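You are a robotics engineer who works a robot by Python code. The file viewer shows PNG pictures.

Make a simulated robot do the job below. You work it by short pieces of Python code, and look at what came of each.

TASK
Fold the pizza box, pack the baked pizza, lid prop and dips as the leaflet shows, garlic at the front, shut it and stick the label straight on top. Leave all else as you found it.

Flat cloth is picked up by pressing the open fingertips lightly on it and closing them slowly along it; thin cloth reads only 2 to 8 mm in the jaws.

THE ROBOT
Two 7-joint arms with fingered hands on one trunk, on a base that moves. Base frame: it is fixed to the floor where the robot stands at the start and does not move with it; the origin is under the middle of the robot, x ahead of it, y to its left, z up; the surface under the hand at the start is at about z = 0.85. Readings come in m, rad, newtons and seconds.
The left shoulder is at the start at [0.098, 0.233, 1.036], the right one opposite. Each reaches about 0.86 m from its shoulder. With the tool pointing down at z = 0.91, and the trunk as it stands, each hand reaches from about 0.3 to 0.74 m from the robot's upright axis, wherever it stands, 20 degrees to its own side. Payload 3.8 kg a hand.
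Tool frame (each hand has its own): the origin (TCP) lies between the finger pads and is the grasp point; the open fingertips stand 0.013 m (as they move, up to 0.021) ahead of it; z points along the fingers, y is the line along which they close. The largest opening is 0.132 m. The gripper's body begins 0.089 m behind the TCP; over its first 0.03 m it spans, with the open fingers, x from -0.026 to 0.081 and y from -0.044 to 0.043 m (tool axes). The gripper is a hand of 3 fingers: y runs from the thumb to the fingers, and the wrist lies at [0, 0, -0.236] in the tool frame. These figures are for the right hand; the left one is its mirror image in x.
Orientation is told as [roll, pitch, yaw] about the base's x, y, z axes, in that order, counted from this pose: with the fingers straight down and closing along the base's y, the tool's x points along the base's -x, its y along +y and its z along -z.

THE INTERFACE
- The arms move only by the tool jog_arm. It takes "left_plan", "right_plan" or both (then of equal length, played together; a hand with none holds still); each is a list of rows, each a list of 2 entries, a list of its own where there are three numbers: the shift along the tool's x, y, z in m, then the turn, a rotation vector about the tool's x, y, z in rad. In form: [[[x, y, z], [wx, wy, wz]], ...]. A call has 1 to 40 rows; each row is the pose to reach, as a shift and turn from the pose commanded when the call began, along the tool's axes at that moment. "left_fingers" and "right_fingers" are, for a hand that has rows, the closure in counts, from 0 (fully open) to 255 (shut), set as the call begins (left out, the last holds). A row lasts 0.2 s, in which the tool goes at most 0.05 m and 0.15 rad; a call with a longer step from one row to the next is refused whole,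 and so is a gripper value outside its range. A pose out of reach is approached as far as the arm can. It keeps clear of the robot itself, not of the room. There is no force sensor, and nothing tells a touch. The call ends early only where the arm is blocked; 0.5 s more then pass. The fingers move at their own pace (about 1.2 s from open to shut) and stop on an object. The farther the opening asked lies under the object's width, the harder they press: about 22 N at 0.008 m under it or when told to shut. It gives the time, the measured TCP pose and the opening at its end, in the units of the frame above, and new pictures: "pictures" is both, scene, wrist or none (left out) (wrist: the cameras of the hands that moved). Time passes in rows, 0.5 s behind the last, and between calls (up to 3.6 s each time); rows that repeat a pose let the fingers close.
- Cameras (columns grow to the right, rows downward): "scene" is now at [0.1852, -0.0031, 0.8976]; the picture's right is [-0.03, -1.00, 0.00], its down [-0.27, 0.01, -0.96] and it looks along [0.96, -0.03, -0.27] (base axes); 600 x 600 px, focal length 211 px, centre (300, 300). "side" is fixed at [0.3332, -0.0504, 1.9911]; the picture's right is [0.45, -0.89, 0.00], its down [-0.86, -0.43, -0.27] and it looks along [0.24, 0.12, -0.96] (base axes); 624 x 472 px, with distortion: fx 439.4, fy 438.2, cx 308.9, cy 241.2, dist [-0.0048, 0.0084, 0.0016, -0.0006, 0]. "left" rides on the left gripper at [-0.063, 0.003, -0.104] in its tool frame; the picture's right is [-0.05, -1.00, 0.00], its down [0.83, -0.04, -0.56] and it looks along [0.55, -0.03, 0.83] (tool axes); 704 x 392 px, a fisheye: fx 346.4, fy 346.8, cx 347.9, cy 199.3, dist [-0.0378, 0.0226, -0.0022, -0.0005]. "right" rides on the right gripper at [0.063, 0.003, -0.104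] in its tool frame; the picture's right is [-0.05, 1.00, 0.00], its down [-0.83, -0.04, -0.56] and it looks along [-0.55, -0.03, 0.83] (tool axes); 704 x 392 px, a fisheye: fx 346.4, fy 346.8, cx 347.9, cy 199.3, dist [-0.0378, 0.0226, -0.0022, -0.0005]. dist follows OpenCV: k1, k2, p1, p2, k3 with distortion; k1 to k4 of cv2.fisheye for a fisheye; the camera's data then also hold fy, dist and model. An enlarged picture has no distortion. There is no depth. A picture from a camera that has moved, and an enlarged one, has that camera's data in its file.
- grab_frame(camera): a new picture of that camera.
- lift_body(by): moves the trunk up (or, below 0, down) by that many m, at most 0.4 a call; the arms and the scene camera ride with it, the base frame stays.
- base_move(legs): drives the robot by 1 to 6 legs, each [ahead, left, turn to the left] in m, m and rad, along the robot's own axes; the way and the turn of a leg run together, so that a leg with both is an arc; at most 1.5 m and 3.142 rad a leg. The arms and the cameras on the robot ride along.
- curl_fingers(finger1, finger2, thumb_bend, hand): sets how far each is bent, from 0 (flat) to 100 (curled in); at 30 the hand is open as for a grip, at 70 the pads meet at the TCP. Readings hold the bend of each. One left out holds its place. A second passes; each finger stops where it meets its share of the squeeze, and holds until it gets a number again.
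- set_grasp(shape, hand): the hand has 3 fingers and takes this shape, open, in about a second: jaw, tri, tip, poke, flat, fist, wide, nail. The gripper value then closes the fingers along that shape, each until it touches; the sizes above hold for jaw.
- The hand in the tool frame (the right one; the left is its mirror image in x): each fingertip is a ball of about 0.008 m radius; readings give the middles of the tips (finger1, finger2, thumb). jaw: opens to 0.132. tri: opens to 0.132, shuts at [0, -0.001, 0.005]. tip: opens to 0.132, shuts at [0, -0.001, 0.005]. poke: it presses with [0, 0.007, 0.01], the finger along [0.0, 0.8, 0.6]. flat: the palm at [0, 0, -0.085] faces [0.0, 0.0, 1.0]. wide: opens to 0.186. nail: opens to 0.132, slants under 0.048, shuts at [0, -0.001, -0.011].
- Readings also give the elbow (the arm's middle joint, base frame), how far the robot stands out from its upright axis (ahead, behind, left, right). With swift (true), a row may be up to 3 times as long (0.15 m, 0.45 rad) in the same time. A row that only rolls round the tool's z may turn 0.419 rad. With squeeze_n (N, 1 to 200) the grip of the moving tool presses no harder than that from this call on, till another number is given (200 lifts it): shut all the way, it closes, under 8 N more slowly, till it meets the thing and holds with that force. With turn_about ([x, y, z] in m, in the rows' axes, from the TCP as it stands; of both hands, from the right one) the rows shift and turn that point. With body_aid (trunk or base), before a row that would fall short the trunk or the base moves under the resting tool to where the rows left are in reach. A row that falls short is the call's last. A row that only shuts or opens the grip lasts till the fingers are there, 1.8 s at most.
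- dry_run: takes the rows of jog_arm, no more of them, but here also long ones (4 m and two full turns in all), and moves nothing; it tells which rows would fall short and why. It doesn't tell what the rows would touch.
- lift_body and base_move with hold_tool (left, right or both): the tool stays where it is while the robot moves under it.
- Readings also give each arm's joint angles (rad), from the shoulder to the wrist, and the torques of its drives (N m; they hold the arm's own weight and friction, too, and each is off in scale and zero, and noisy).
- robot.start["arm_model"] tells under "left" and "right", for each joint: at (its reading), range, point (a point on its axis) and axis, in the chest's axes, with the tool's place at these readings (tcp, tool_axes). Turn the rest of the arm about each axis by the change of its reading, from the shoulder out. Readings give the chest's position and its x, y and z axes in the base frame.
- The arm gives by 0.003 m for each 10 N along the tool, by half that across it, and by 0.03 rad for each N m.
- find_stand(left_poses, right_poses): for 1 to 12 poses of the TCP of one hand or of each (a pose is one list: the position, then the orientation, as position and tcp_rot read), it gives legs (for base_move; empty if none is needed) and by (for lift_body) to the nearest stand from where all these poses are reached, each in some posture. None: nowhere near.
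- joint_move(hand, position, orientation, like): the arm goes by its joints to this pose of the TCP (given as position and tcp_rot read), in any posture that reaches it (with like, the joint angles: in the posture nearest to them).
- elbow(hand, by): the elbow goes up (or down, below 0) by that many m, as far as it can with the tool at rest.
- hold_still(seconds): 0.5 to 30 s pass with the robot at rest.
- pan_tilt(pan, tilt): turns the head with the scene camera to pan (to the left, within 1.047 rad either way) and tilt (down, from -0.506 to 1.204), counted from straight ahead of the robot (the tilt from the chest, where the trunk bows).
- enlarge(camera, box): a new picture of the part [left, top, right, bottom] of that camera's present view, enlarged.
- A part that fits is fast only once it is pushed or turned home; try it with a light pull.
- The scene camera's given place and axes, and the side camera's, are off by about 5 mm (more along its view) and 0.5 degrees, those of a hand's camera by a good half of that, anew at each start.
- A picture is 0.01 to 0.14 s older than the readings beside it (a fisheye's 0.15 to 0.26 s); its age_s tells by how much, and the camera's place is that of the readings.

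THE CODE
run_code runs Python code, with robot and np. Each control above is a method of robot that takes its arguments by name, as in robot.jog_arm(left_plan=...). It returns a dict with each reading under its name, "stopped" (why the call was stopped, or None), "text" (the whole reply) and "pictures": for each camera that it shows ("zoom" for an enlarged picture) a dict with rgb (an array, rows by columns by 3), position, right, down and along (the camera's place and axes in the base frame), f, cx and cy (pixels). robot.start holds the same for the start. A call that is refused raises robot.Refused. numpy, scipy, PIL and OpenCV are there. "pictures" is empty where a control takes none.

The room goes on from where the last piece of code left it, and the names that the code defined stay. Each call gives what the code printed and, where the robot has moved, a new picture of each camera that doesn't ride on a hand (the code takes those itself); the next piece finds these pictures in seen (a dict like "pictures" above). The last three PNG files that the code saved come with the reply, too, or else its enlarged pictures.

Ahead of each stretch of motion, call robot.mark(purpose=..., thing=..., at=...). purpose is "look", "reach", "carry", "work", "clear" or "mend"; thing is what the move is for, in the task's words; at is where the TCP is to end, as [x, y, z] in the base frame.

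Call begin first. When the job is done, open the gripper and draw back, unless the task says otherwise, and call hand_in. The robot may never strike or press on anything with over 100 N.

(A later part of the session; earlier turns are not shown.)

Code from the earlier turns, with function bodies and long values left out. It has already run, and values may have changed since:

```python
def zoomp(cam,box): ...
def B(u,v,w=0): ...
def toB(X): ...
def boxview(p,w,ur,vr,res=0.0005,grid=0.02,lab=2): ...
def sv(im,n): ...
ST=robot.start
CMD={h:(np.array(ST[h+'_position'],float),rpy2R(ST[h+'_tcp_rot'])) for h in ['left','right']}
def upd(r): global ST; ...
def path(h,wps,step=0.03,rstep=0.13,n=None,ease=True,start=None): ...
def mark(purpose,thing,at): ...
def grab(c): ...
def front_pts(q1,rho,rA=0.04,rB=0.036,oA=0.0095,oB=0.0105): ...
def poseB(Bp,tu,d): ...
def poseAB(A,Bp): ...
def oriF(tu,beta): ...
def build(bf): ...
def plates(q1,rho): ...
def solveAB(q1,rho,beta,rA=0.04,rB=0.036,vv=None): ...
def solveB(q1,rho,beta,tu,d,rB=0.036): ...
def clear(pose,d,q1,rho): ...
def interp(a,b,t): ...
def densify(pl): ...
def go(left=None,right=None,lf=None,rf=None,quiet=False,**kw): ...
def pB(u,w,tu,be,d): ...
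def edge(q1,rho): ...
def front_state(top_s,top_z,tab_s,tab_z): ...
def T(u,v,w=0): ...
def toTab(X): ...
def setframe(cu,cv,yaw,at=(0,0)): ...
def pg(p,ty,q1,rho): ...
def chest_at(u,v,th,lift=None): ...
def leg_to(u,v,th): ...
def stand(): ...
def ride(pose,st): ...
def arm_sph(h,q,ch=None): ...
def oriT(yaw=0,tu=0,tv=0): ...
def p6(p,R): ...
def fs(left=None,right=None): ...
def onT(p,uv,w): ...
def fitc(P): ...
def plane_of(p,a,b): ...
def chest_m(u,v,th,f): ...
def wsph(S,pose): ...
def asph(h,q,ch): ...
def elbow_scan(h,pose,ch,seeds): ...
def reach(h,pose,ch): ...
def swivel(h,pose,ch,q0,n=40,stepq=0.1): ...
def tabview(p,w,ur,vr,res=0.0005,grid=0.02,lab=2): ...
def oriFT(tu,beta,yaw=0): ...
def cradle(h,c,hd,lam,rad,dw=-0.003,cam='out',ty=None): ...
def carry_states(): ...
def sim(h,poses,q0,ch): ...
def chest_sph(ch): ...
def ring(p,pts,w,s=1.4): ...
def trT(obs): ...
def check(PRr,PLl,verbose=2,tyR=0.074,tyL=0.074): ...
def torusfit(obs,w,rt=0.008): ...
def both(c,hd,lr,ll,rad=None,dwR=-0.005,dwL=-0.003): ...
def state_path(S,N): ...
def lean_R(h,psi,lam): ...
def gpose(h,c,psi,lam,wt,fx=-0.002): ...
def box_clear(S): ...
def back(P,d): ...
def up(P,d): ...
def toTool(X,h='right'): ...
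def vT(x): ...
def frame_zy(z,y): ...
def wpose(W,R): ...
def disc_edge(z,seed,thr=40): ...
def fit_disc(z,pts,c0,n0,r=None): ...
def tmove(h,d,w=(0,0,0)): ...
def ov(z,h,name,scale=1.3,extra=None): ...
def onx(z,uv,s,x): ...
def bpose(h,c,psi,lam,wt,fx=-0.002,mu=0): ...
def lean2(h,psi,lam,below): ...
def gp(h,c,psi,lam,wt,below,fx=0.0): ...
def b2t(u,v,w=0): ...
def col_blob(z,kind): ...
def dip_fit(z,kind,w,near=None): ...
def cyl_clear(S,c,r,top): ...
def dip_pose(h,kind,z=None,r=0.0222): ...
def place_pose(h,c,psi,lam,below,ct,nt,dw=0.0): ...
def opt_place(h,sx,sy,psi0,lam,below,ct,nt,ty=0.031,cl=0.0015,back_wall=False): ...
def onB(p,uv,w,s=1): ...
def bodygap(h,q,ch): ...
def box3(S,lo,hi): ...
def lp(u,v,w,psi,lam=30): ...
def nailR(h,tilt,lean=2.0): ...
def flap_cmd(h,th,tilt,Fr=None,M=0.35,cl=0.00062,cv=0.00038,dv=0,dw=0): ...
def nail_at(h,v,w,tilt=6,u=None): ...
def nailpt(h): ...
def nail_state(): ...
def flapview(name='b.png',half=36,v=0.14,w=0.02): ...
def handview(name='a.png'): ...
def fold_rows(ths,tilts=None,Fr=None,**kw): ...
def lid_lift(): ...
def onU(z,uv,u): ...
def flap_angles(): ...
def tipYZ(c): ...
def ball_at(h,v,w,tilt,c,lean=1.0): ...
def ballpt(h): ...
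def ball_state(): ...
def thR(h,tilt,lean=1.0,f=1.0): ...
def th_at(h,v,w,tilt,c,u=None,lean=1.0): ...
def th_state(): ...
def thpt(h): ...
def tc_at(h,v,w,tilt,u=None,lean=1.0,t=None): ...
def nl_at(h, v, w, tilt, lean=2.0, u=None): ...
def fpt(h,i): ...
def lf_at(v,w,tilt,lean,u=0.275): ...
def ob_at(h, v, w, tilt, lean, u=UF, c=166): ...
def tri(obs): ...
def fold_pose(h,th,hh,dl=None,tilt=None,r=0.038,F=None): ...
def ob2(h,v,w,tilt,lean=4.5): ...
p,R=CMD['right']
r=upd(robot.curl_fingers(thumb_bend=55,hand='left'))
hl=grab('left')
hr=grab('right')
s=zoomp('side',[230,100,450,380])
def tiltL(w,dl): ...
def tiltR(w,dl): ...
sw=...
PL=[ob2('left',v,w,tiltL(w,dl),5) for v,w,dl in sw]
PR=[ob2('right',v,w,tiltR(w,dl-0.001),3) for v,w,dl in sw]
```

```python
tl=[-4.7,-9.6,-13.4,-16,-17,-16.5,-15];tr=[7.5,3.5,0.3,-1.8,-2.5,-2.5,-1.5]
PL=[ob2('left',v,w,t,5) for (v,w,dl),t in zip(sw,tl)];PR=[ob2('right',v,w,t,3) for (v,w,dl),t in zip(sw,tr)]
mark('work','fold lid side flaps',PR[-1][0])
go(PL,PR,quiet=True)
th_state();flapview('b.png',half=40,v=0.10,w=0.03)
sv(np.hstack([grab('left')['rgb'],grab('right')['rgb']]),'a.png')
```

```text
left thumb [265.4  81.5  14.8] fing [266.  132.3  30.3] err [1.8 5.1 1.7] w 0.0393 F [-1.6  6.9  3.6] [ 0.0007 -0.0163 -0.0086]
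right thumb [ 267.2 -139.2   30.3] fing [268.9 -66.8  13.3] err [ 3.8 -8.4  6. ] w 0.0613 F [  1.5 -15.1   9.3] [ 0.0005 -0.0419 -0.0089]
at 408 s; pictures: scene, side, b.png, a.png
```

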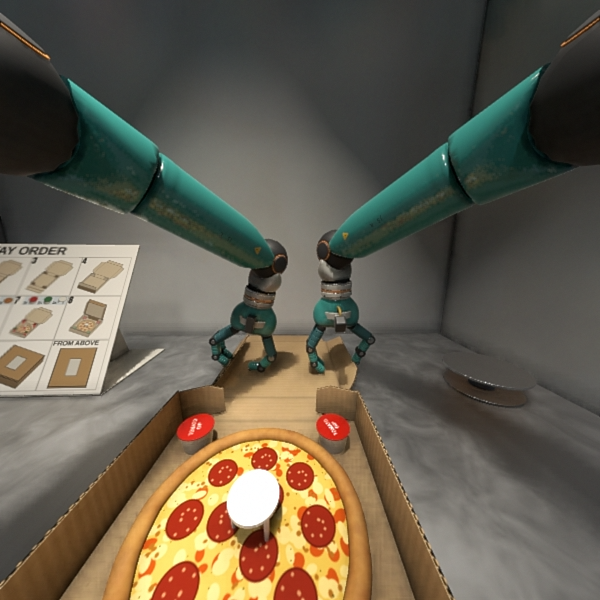

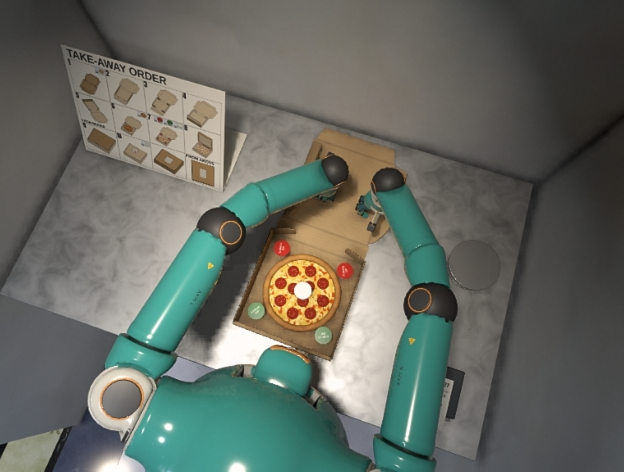

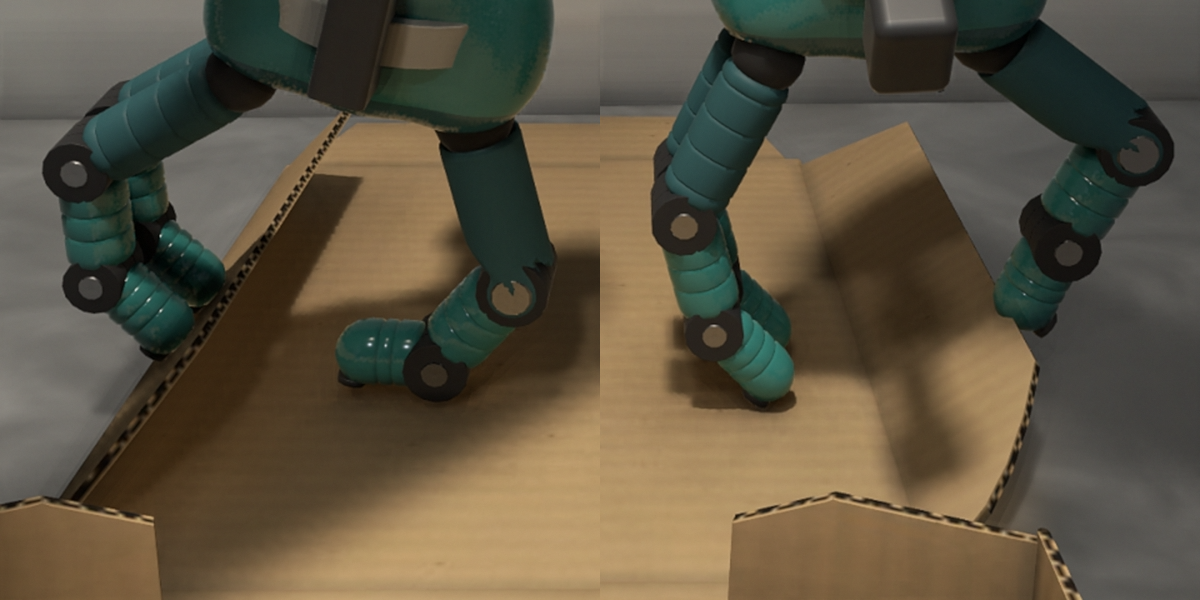

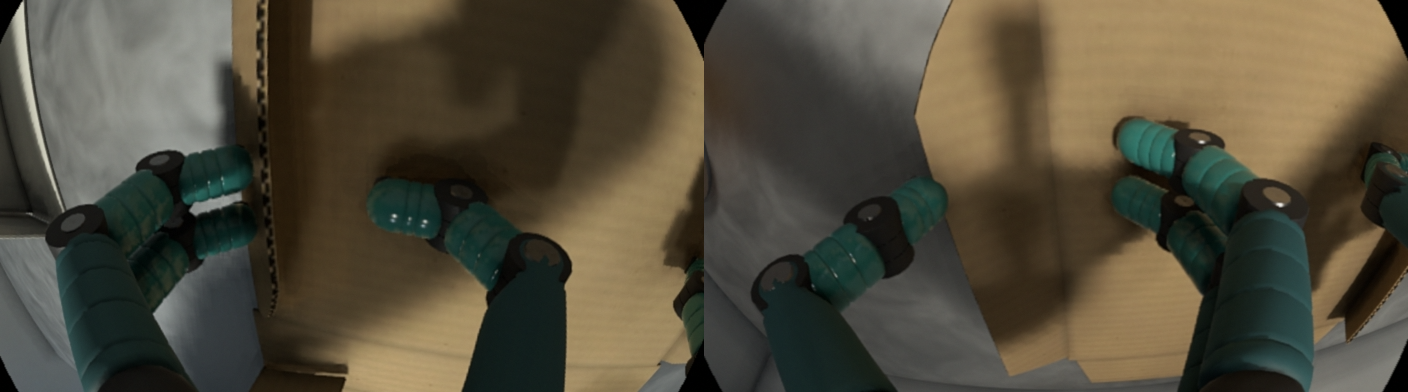

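```python
LV=0.0
rw=[(0.1235,0.034,0),(0.123,0.039,1),(0.117,0.0425,2),(0.109,0.044,3),(0.101,0.044,4),(0.092,0.0425,5),(0.083,0.039,6),(0.077,0.036,7)]
lw=[(0.1215,0.028,-15),(0.1215,0.028,-15),(0.1215,0.028,-14),(0.1215,0.028,-13),(0.1215,0.028,-12),(0.1215,0.0285,-11),(0.1215,0.029,-10),(0.1215,0.029,-9)]
PR=[ob2('right',v,w,t,4) for v,w,t in rw];PL=[ob2('left',v,w,t,4) for v,w,t in lw]
check(PR,PL,3,0.035,0.035)
mark('work','fold lid side flaps',PR[-1][0])
go(PL,PR,quiet=True)
th_state();flapview('b.png',half=40,v=0.09,w=0.03)
sv(np.hstack([grab('left')['rgb'],grab('right')['rgb']]),'a.png')
```

```text
0 R e0.000 d0.596 [ 0.009 -0.216  0.359] [ 1.8  0.4 -2.   0.8 -1.1  1.1  2.3] | L e0.000 d0.607 [0.02 0.2  0.34] [ 1.8  0.3 -2.   0.7 -1.3  1.3 -0.9] gap 0.027 body 0.096 minv -0.270
3 R e0.000 d0.595 [ 0.009 -0.218  0.364] [ 1.8  0.4 -1.9  0.8 -1.   1.1  2.2] | L e0.000 d0.604 [0.02 0.21 0.34] [ 1.8  0.3 -1.9  0.7 -1.2  1.3 -0.9] gap 0.033 body 0.099 minv -0.270
6 R e0.000 d0.600 [ 0.009 -0.206  0.355] [ 1.8  0.4 -1.9  0.8 -1.   1.1  2.2] | L e0.000 d0.601 [0.02 0.22 0.35] [ 1.8  0.4 -1.9  0.8 -1.2  1.2 -0.9] gap 0.016 body 0.100 minv -0.266
7 R e0.000 d0.601 [ 0.009 -0.204  0.351] [ 1.8  0.4 -1.9  0.8 -1.   1.1  2.2] | L e0.000 d0.599 [0.03 0.23 0.35] [ 1.8  0.4 -1.9  0.8 -1.2  1.2 -0.9] gap 0.010 body 0.099 minv -0.265
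left thumb [265.   70.7  13.2] fing [264.6 122.   26.8] err [ 0.7  1.2 -2.6] w 0.0382 F [-0.8 -0.3 -0.1] [-0.0001 -0.0224 -0.0062]
right thumb [264.3 -77.7  36.2] fing [265.6 -12.2  26.3] err [0.2 0.7 1.4] w 0.0516 F [-0.2  0.2  0.5] [-0.0002 -0.033  -0.0124]
at 411 s; pictures: scene, side, b.png, a.png
```

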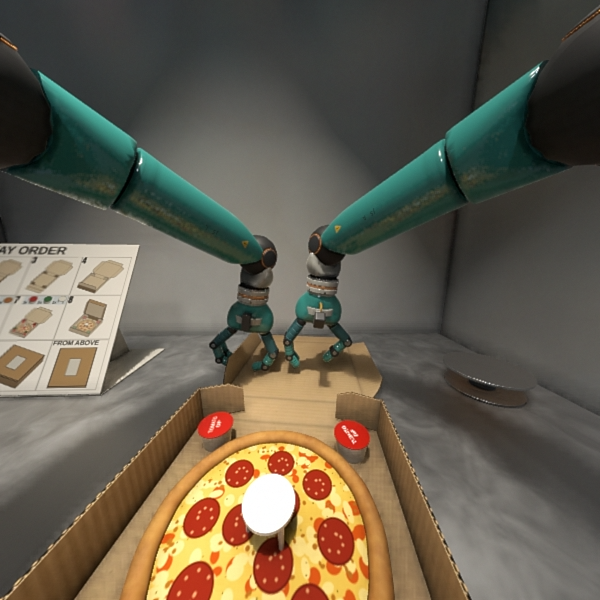

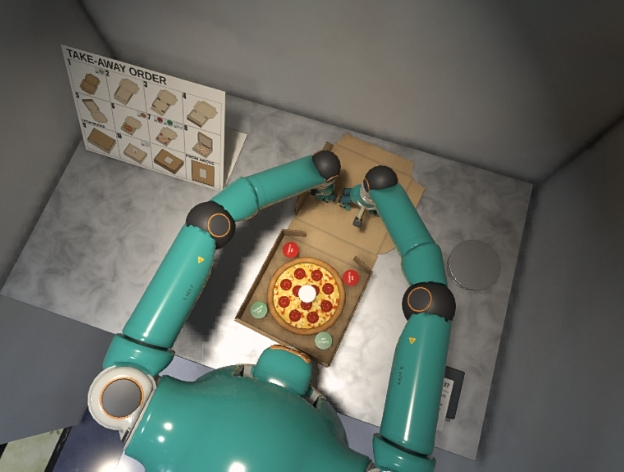

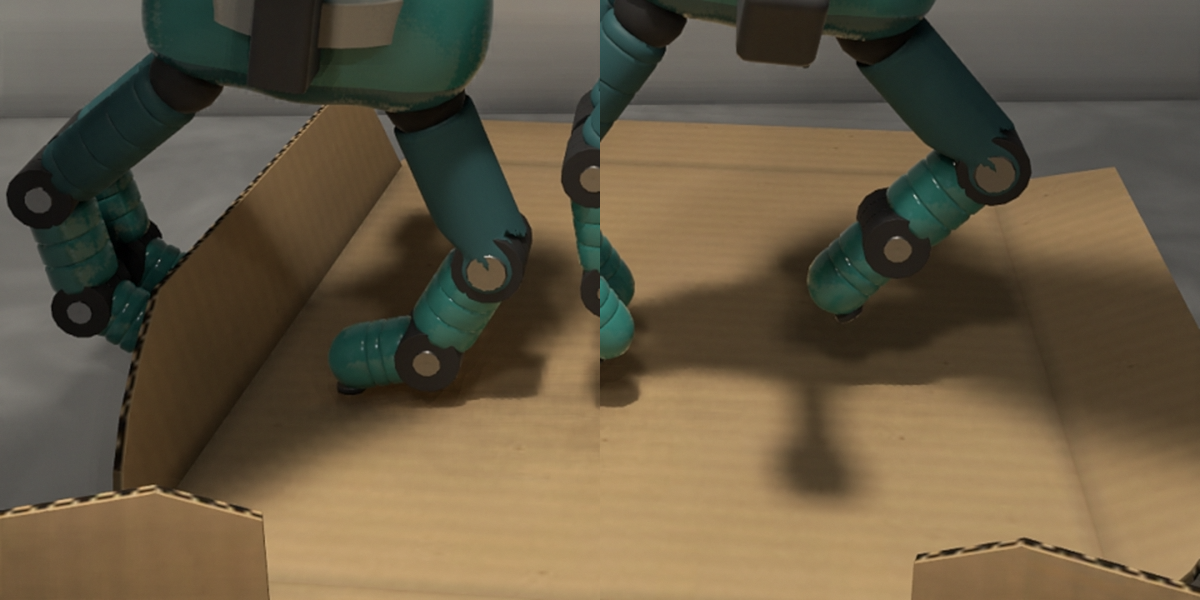

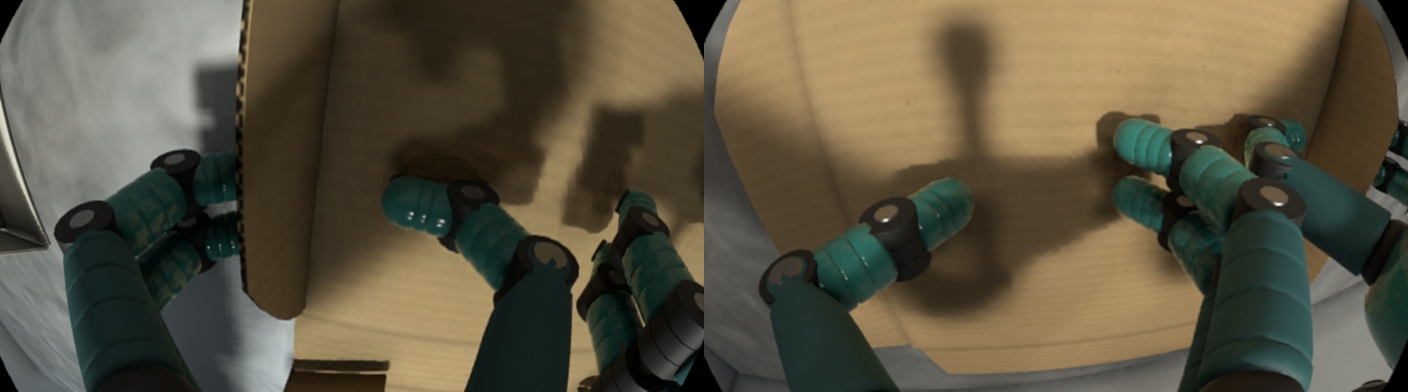

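```python
hl=grab('left');hr=grab('right')
sv(np.hstack([boxview(hl,0.002,(0.16,0.36),(-0.02,0.18),res=0.0003,grid=0.01),boxview(hr,0.002,(0.16,0.36),(-0.22,-0.02),res=0.0003,grid=0.01)]),'a.png')
s=zoomp('side',[220,100,450,380])
sv(boxview(s,0.054,(-0.16,0.2),(-0.18,0.18),res=0.0005,grid=0.02),'b.png')
```

```text
at 411 s; pictures: a.png, b.png
```

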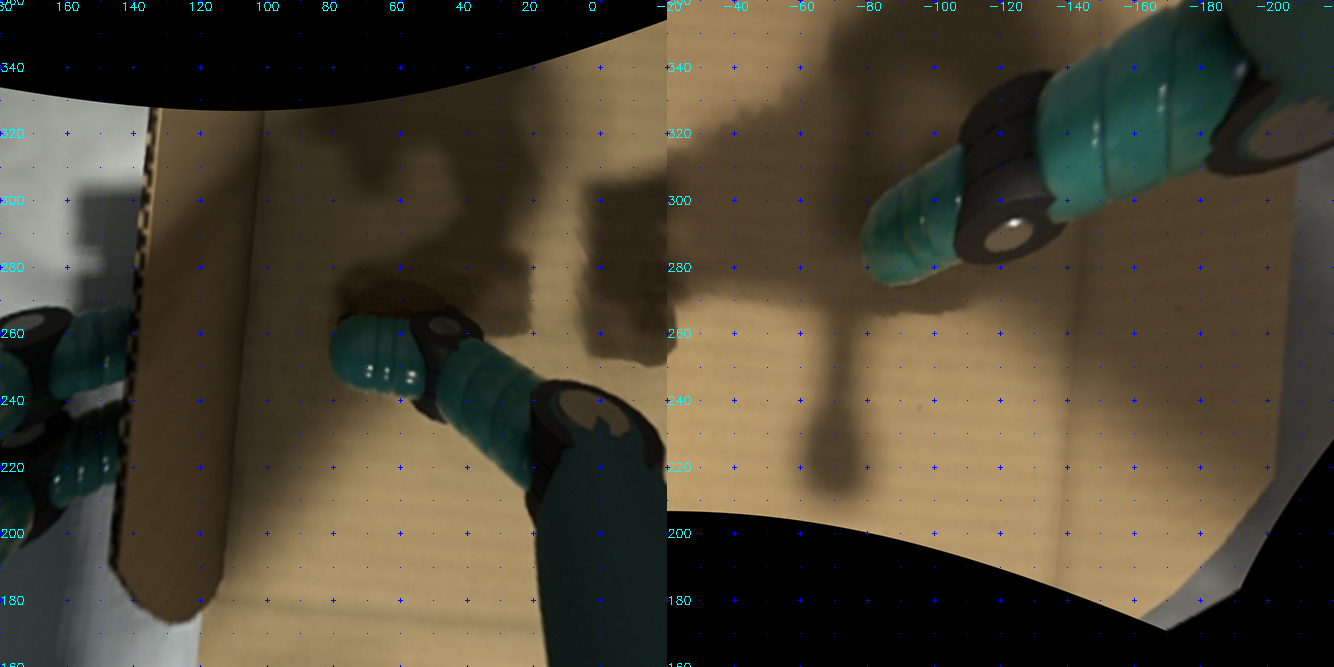

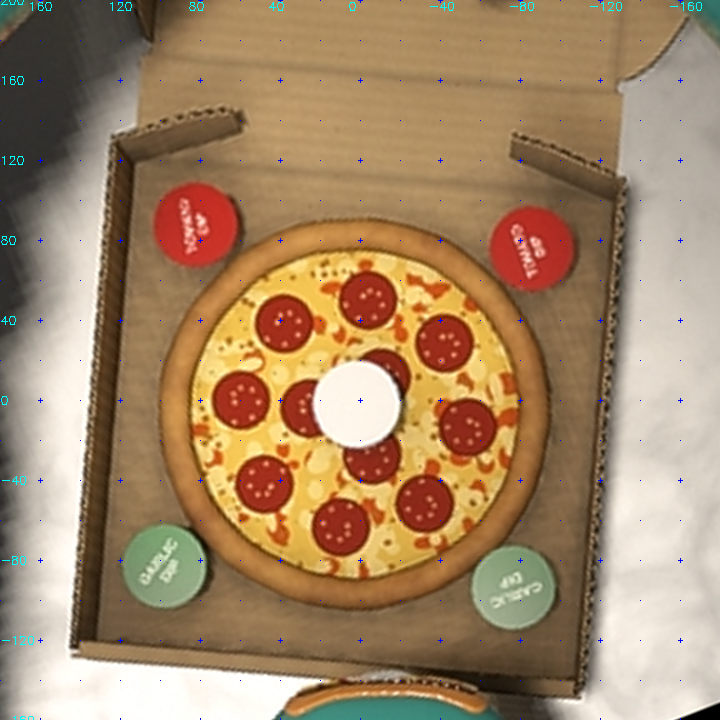

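```python
PR=path('right',[ob2('right',0.13,0.040,8),ob2('right',0.185,0.036,12),ob2('right',0.198,0.024,14),ob2('right',0.197,0.0135,14.5)],step=0.025)
mark('reach','lid right side flap',PR[-1][0])
go(None,PR,quiet=True)
rw=[(0.188,0.0125),(0.177,0.0125),(0.165,0.0125),(0.153,0.0125),(0.142,0.0135),(0.1325,0.0155),(0.122,0.019),(0.111,0.023),(0.102,0.026)]
lw=[(0.1205,0.029,-9),(0.119,0.029,-9),(0.117,0.029,-8),(0.115,0.029,-7),(0.114,0.029,-5),(0.113,0.029,-3),(0.1125,0.029,-1),(0.1125,0.029,1),(0.1125,0.029,3)]
PR=[ob2('right',v,w,tiltR(w,-0.003),3) for v,w in rw];PL=[ob2('left',v,w,t,4) for v,w,t in lw]
mark('work','fold lid side flaps',PR[-1][0])
go(PL[:6],PR[:6],quiet=True)
th_state();flapview('b.png',half=40,v=0.11,w=0.03)
sv(np.hstack([grab('left')['rgb'],grab('right')['rgb']]),'a.png')
```

```text
left thumb [264.6  65.3  20.8] fing [263.7 121.8  29.1] err [ 0.   5.4 -0.3] w 0.0414 F [-2.6  7.3  1.3] [-0.0001 -0.0224 -0.0062]
right thumb [ 266.4 -142.    13.3] fing [267.6 -72.8  13.5] err [ 2.7 -4.2  1.9] w 0.0547 F [ 0.9 -8.  -0.1] [ 0.0002 -0.0373 -0.0108]
at 414 s; pictures: scene, side, b.png, a.png
```

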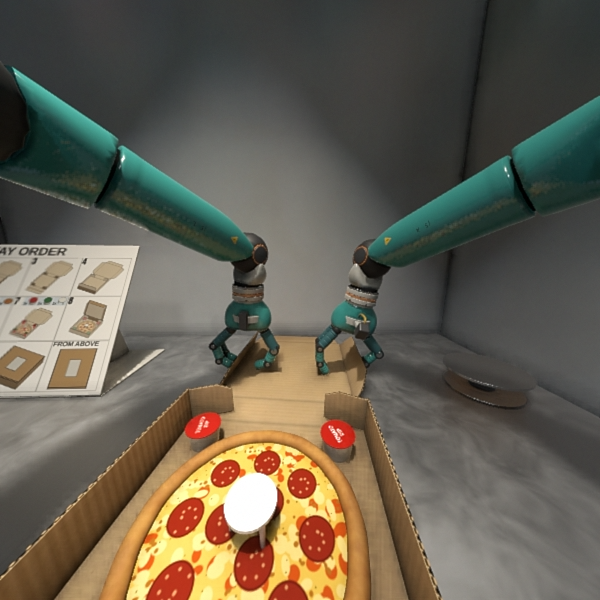

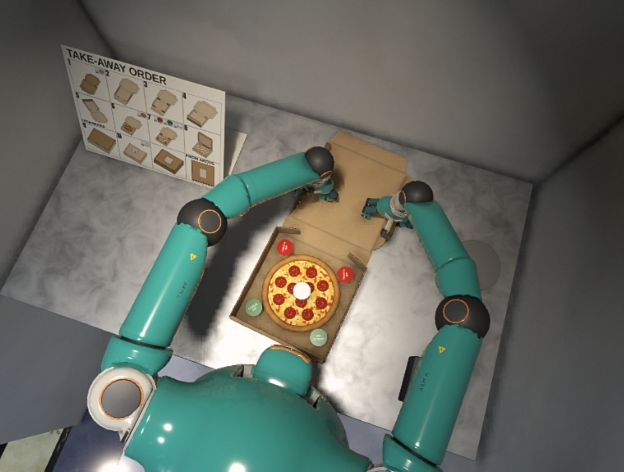

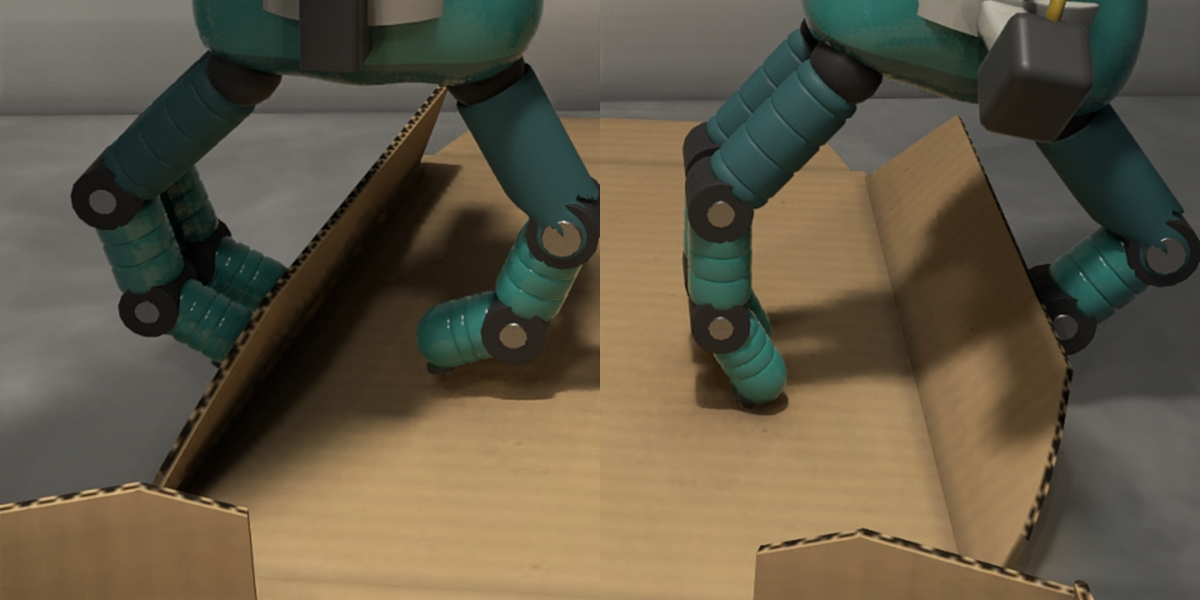

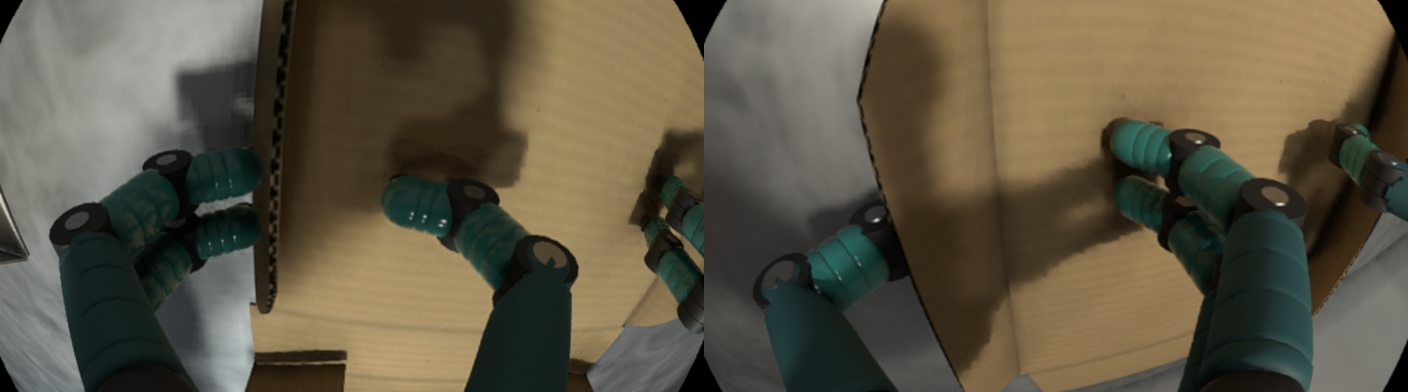

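```python
rw=[(0.124,0.0195),(0.115,0.0235),(0.106,0.0265),(0.097,0.0285),(0.090,0.029)]
lw=[(0.1125,0.029,-2),(0.1125,0.029,0),(0.1125,0.029,2),(0.1125,0.029,4),(0.1125,0.029,6)]
PR=[ob2('right',v,w,tiltR(w,-0.003),3) for v,w in rw];PL=[ob2('left',v,w,t,4) for v,w,t in lw]
check(PR,PL,4,0.035,0.035)
go(PL,PR,quiet=True)
th_state();flapview('b.png',half=40,v=0.09,w=0.03)
sv(np.hstack([grab('left')['rgb'],grab('right')['rgb']]),'a.png')
```

```text
0 R e0.000 d0.595 [ 0.007 -0.242  0.349] [ 1.7  0.5 -1.9  0.8 -1.   1.   2.2] | L e0.000 d0.596 [0.02 0.24 0.35] [ 1.7  0.4 -1.9  0.8 -1.2  1.2 -0.9] gap 0.044 body 0.114 minv -0.294
4 R e0.000 d0.612 [ 0.005 -0.177  0.339] [ 1.8  0.3 -2.   0.6 -1.   1.2  2.2] | L e0.000 d0.589 [0.02 0.27 0.35] [ 1.7  0.5 -1.8  0.9 -1.1  1.1 -1. ] gap 0.011 body 0.090 minv -0.255
left thumb [264.   59.9  28.9] fing [263.7 113.5  29.3] err [-0.5  1.1 -0.6] w 0.0376 F [-1.4  1.2  3.5] [-0.0001 -0.0224 -0.0062]
right thumb [265.9 -94.5  25.3] fing [266.4 -23.5  10.6] err [1.9 0.8 0.1] w 0.0571 F [0.7 0.2 1.1] [ 0.0002 -0.0367 -0.0105]
at 416 s; pictures: scene, side, b.png, a.png
```

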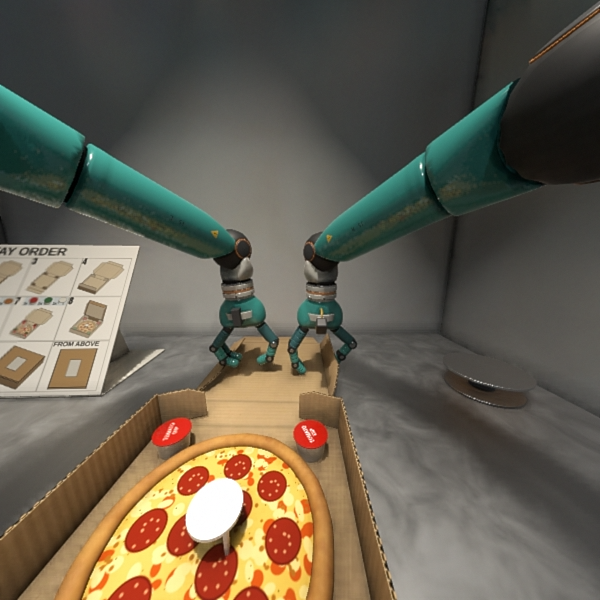

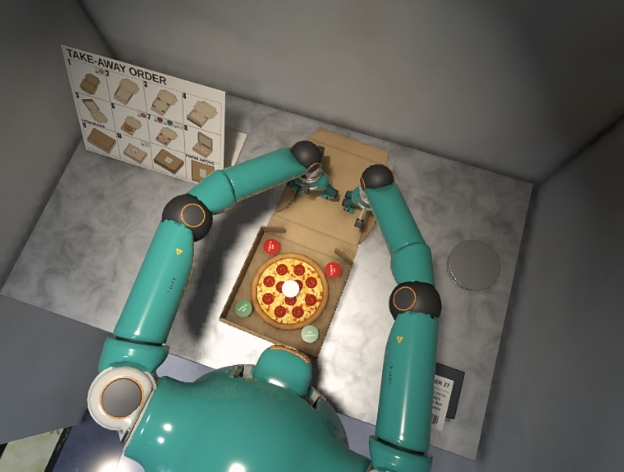

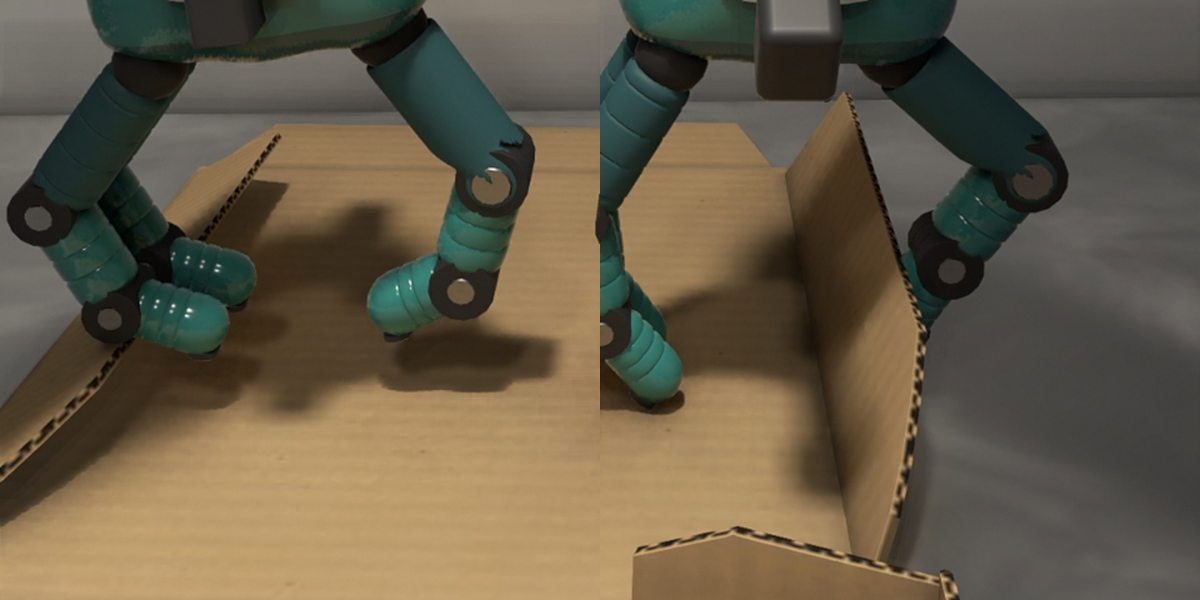

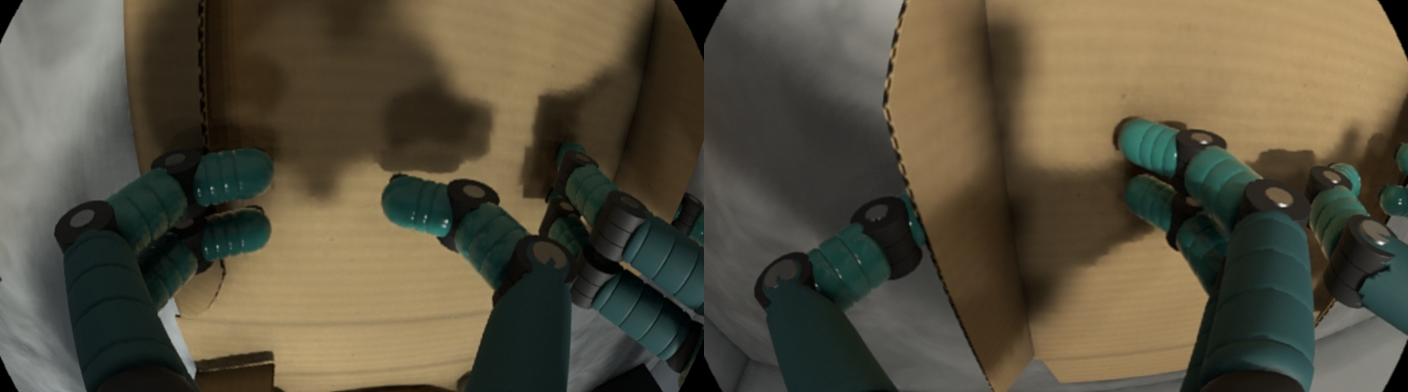

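```python
hl=grab('left');hr=grab('right')
sv(np.hstack([boxview(hl,0.002,(0.16,0.36),(0.02,0.22),res=0.0003,grid=0.01),boxview(hr,0.002,(0.16,0.36),(-0.16,0.04),res=0.0003,grid=0.01)]),'a.png')
s=zoomp('side',[200,100,430,380])
sv(boxview(s,0.054,(-0.16,0.2),(-0.12,0.24),res=0.0005,grid=0.02),'b.png')
sv(boxview(s,0.002,(0.16,0.52),(-0.14,0.22),res=0.0005,grid=0.02),'c.png')
```

```text
at 416 s; pictures: a.png, b.png, c.png
```

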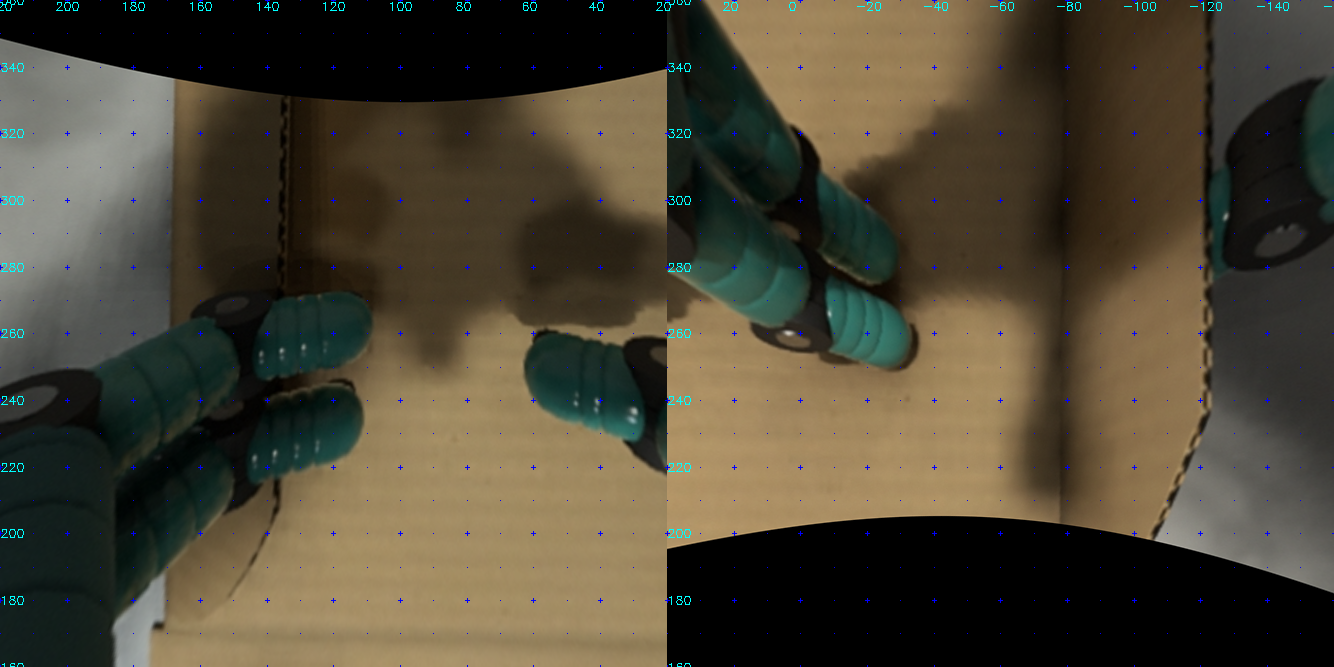

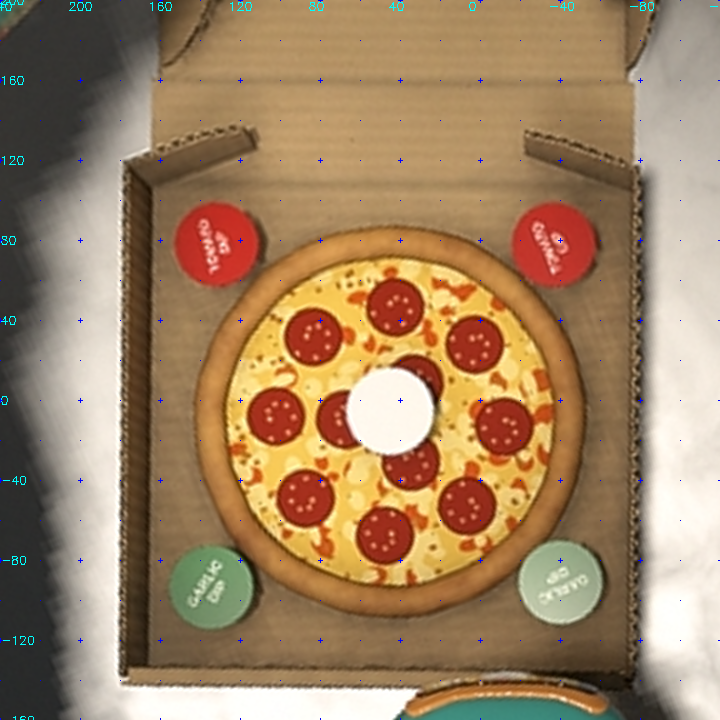

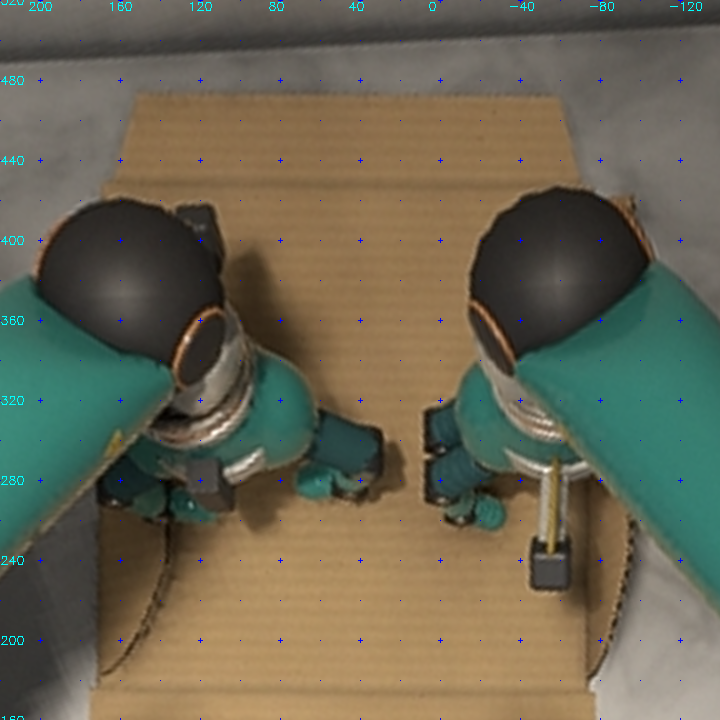

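```python
c=toTab(B(-0.009,0.0475));setframe(c[0],c[1],-3.5);print(c);UF=0.273;LV=0
def ob2(h,v,w,tilt,lean=4.5): return ob_at(h,v,w,tilt,lean,u=UF)
th_state()
PL=path('left',[ob2('left',0.071,0.046,6,4),ob2('left',0.085,0.064,7,4),ob2('left',0.125,0.067,8,3),ob2('left',0.145,0.05,8,3),ob2('left',0.143,0.022,8,2),ob2('left',0.136,0.012,8,2)],step=0.018)
check(None,PL,4,0.035,0.035)
mark('reach','lid left side flap',PL[-1][0])
go(PL,None,quiet=True)
th_state();flapview('b.png',half=40,v=0.11,w=0.03)
sv(np.hstack([grab('left')['rgb'],grab('right')['rgb']]),'a.png')
```

```text
[0.0022729  0.07568874 0.        ]
left thumb [272.8  15.5  28.9] fing [271.9  69.1  29.3] err [-0.5  1.1 -0.6] w 0.0376 F [-1.4  1.2  3.5] [-0.0001 -0.0224 -0.0062]
right thumb [ 276.4 -138.8   25.3] fing [276.2 -67.9  10.6] err [1.9 0.9 0.1] w 0.0571 F [0.7 0.2 1.1] [ 0.0002 -0.0367 -0.0105]
0 R e0.000 d0.613 [ 0.004 -0.176  0.338] [ 1.8  0.3 -1.9  0.6 -1.   1.2  2.2] | L e0.000 d0.588 [0.02 0.28 0.36] [ 1.7  0.5 -1.8  0.9 -1.1  1.1 -1. ] gap 0.018 body 0.090 minv -0.254
4 R e0.000 d0.613 [ 0.004 -0.176  0.338] [ 1.8  0.3 -1.9  0.6 -1.   1.2  2.2] | L e0.000 d0.582 [0.02 0.32 0.37] [ 1.7  0.7 -1.8  1.  -1.1  1.2 -1.1] gap 0.073 body 0.090 minv -0.254
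8 R e0.000 d0.613 [ 0.004 -0.176  0.338] [ 1.8  0.3 -1.9  0.6 -1.   1.2  2.2] | L e0.000 d0.592 [0.02 0.32 0.34] [ 1.6  0.7 -1.8  0.9 -1.1  1.1 -1.2] gap 0.085 body 0.090 minv -0.254
9 R e0.000 d0.613 [ 0.004 -0.176  0.338] [ 1.8  0.3 -1.9  0.6 -1.   1.2  2.2] | L e0.000 d0.594 [0.02 0.31 0.34] [ 1.6  0.6 -1.8  0.9 -1.1  1.1 -1.1] gap 0.078 body 0.090 minv -0.254
left thumb [272.9  86.2  14.4] fing [272.5 138.3  12.4] err [-0.8  2.4 -0.6] w 0.0375 F [-0.4  1.4  5.1] [-0.0007 -0.021  -0.0071]
right thumb [ 275.5 -138.6   27.2] fing [275.7 -71.7  12.5] err [ 1.1 -0.3  1. ] w 0.0547 F [0.2 0.3 1.4] [ 0.0002 -0.0354 -0.0112]
at 418 s; pictures: scene, side, b.png, a.png
```

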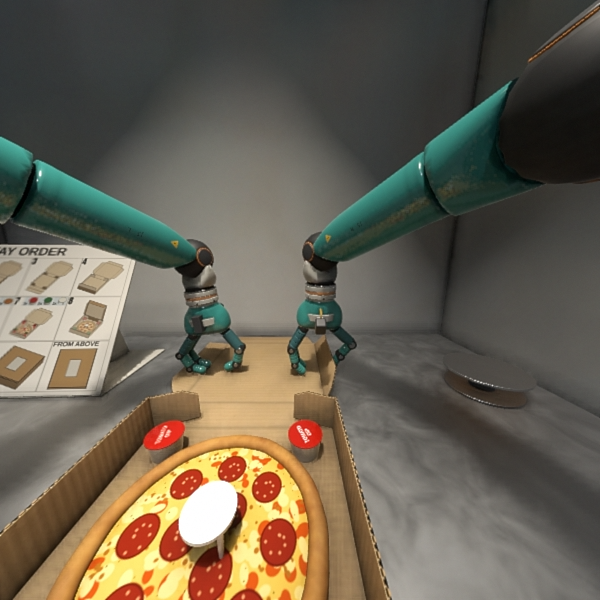

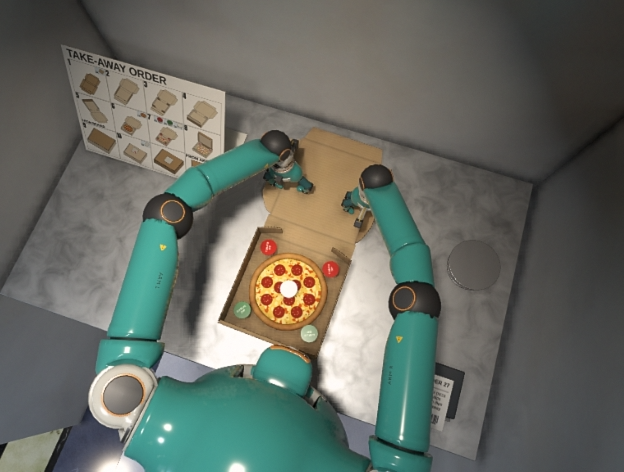

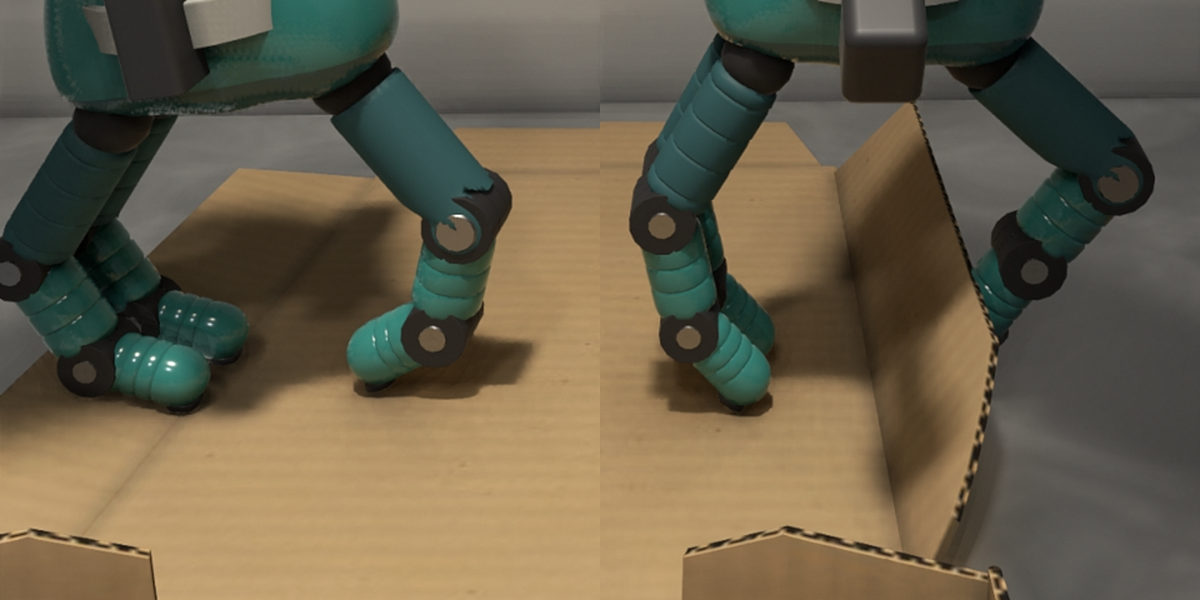

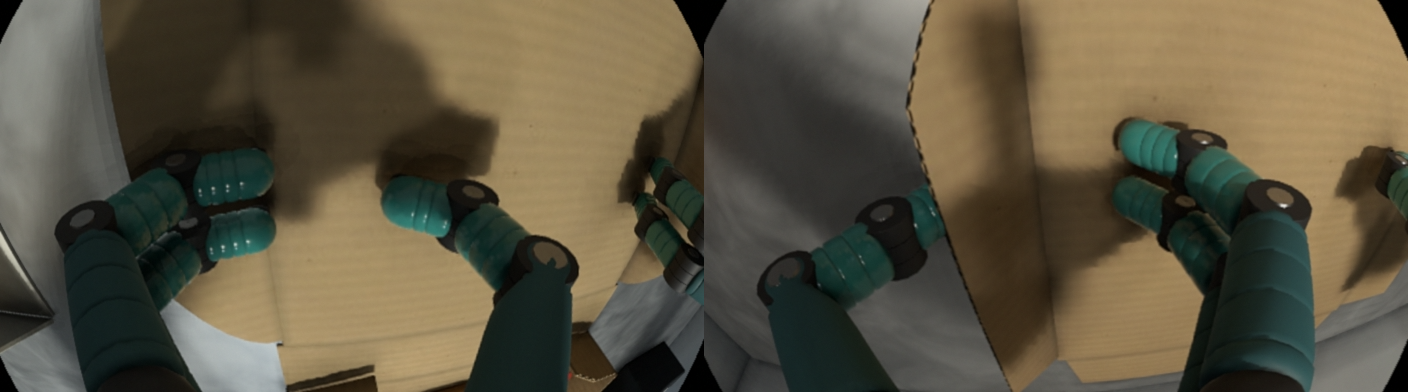

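```python
p,R=CMD['right']
PR=[(p+np.array([0,0,-0.002]),R)]
PL=path('left',[ob2('left',0.131,0.028,8,2),ob2('left',0.122,0.052,8,3),ob2('left',0.126,0.074,8,3)],step=0.018)
mark('mend','lid left side flap',PL[-1][0])
go(PL,PR,quiet=True)
th_state();flapview('b.png',half=40,v=0.12,w=0.03)
hl=grab('left');hr=grab('right')
sv(np.hstack([boxview(hl,0.002,(0.16,0.36),(0.02,0.22),res=0.0003,grid=0.01),boxview(hr,0.002,(0.16,0.36),(-0.19,0.01),res=0.0003,grid=0.01)]),'a.png');print(toB(hl['position']),toB(hr['position']))
```

```text
left thumb [274.1  73.3  76.1] fing [273.2 125.4  74. ] err [ 0.2 -0.6 -1. ] w 0.0375 F [-0.5  0.3  0.3] [-0.0007 -0.021  -0.0071]
right thumb [ 275.8 -138.7   27.2] fing [276.4 -71.9  12.2] err [ 1.4 -0.3  3.2] w 0.0537 F [-1.9 -0.4  5.8] [ 0.0002 -0.0354 -0.0112]
[0.33102067 0.11181355 0.1726    ] [ 0.20834176 -0.10135112  0.1174    ]
at 420 s; pictures: scene, side, b.png, a.png
```

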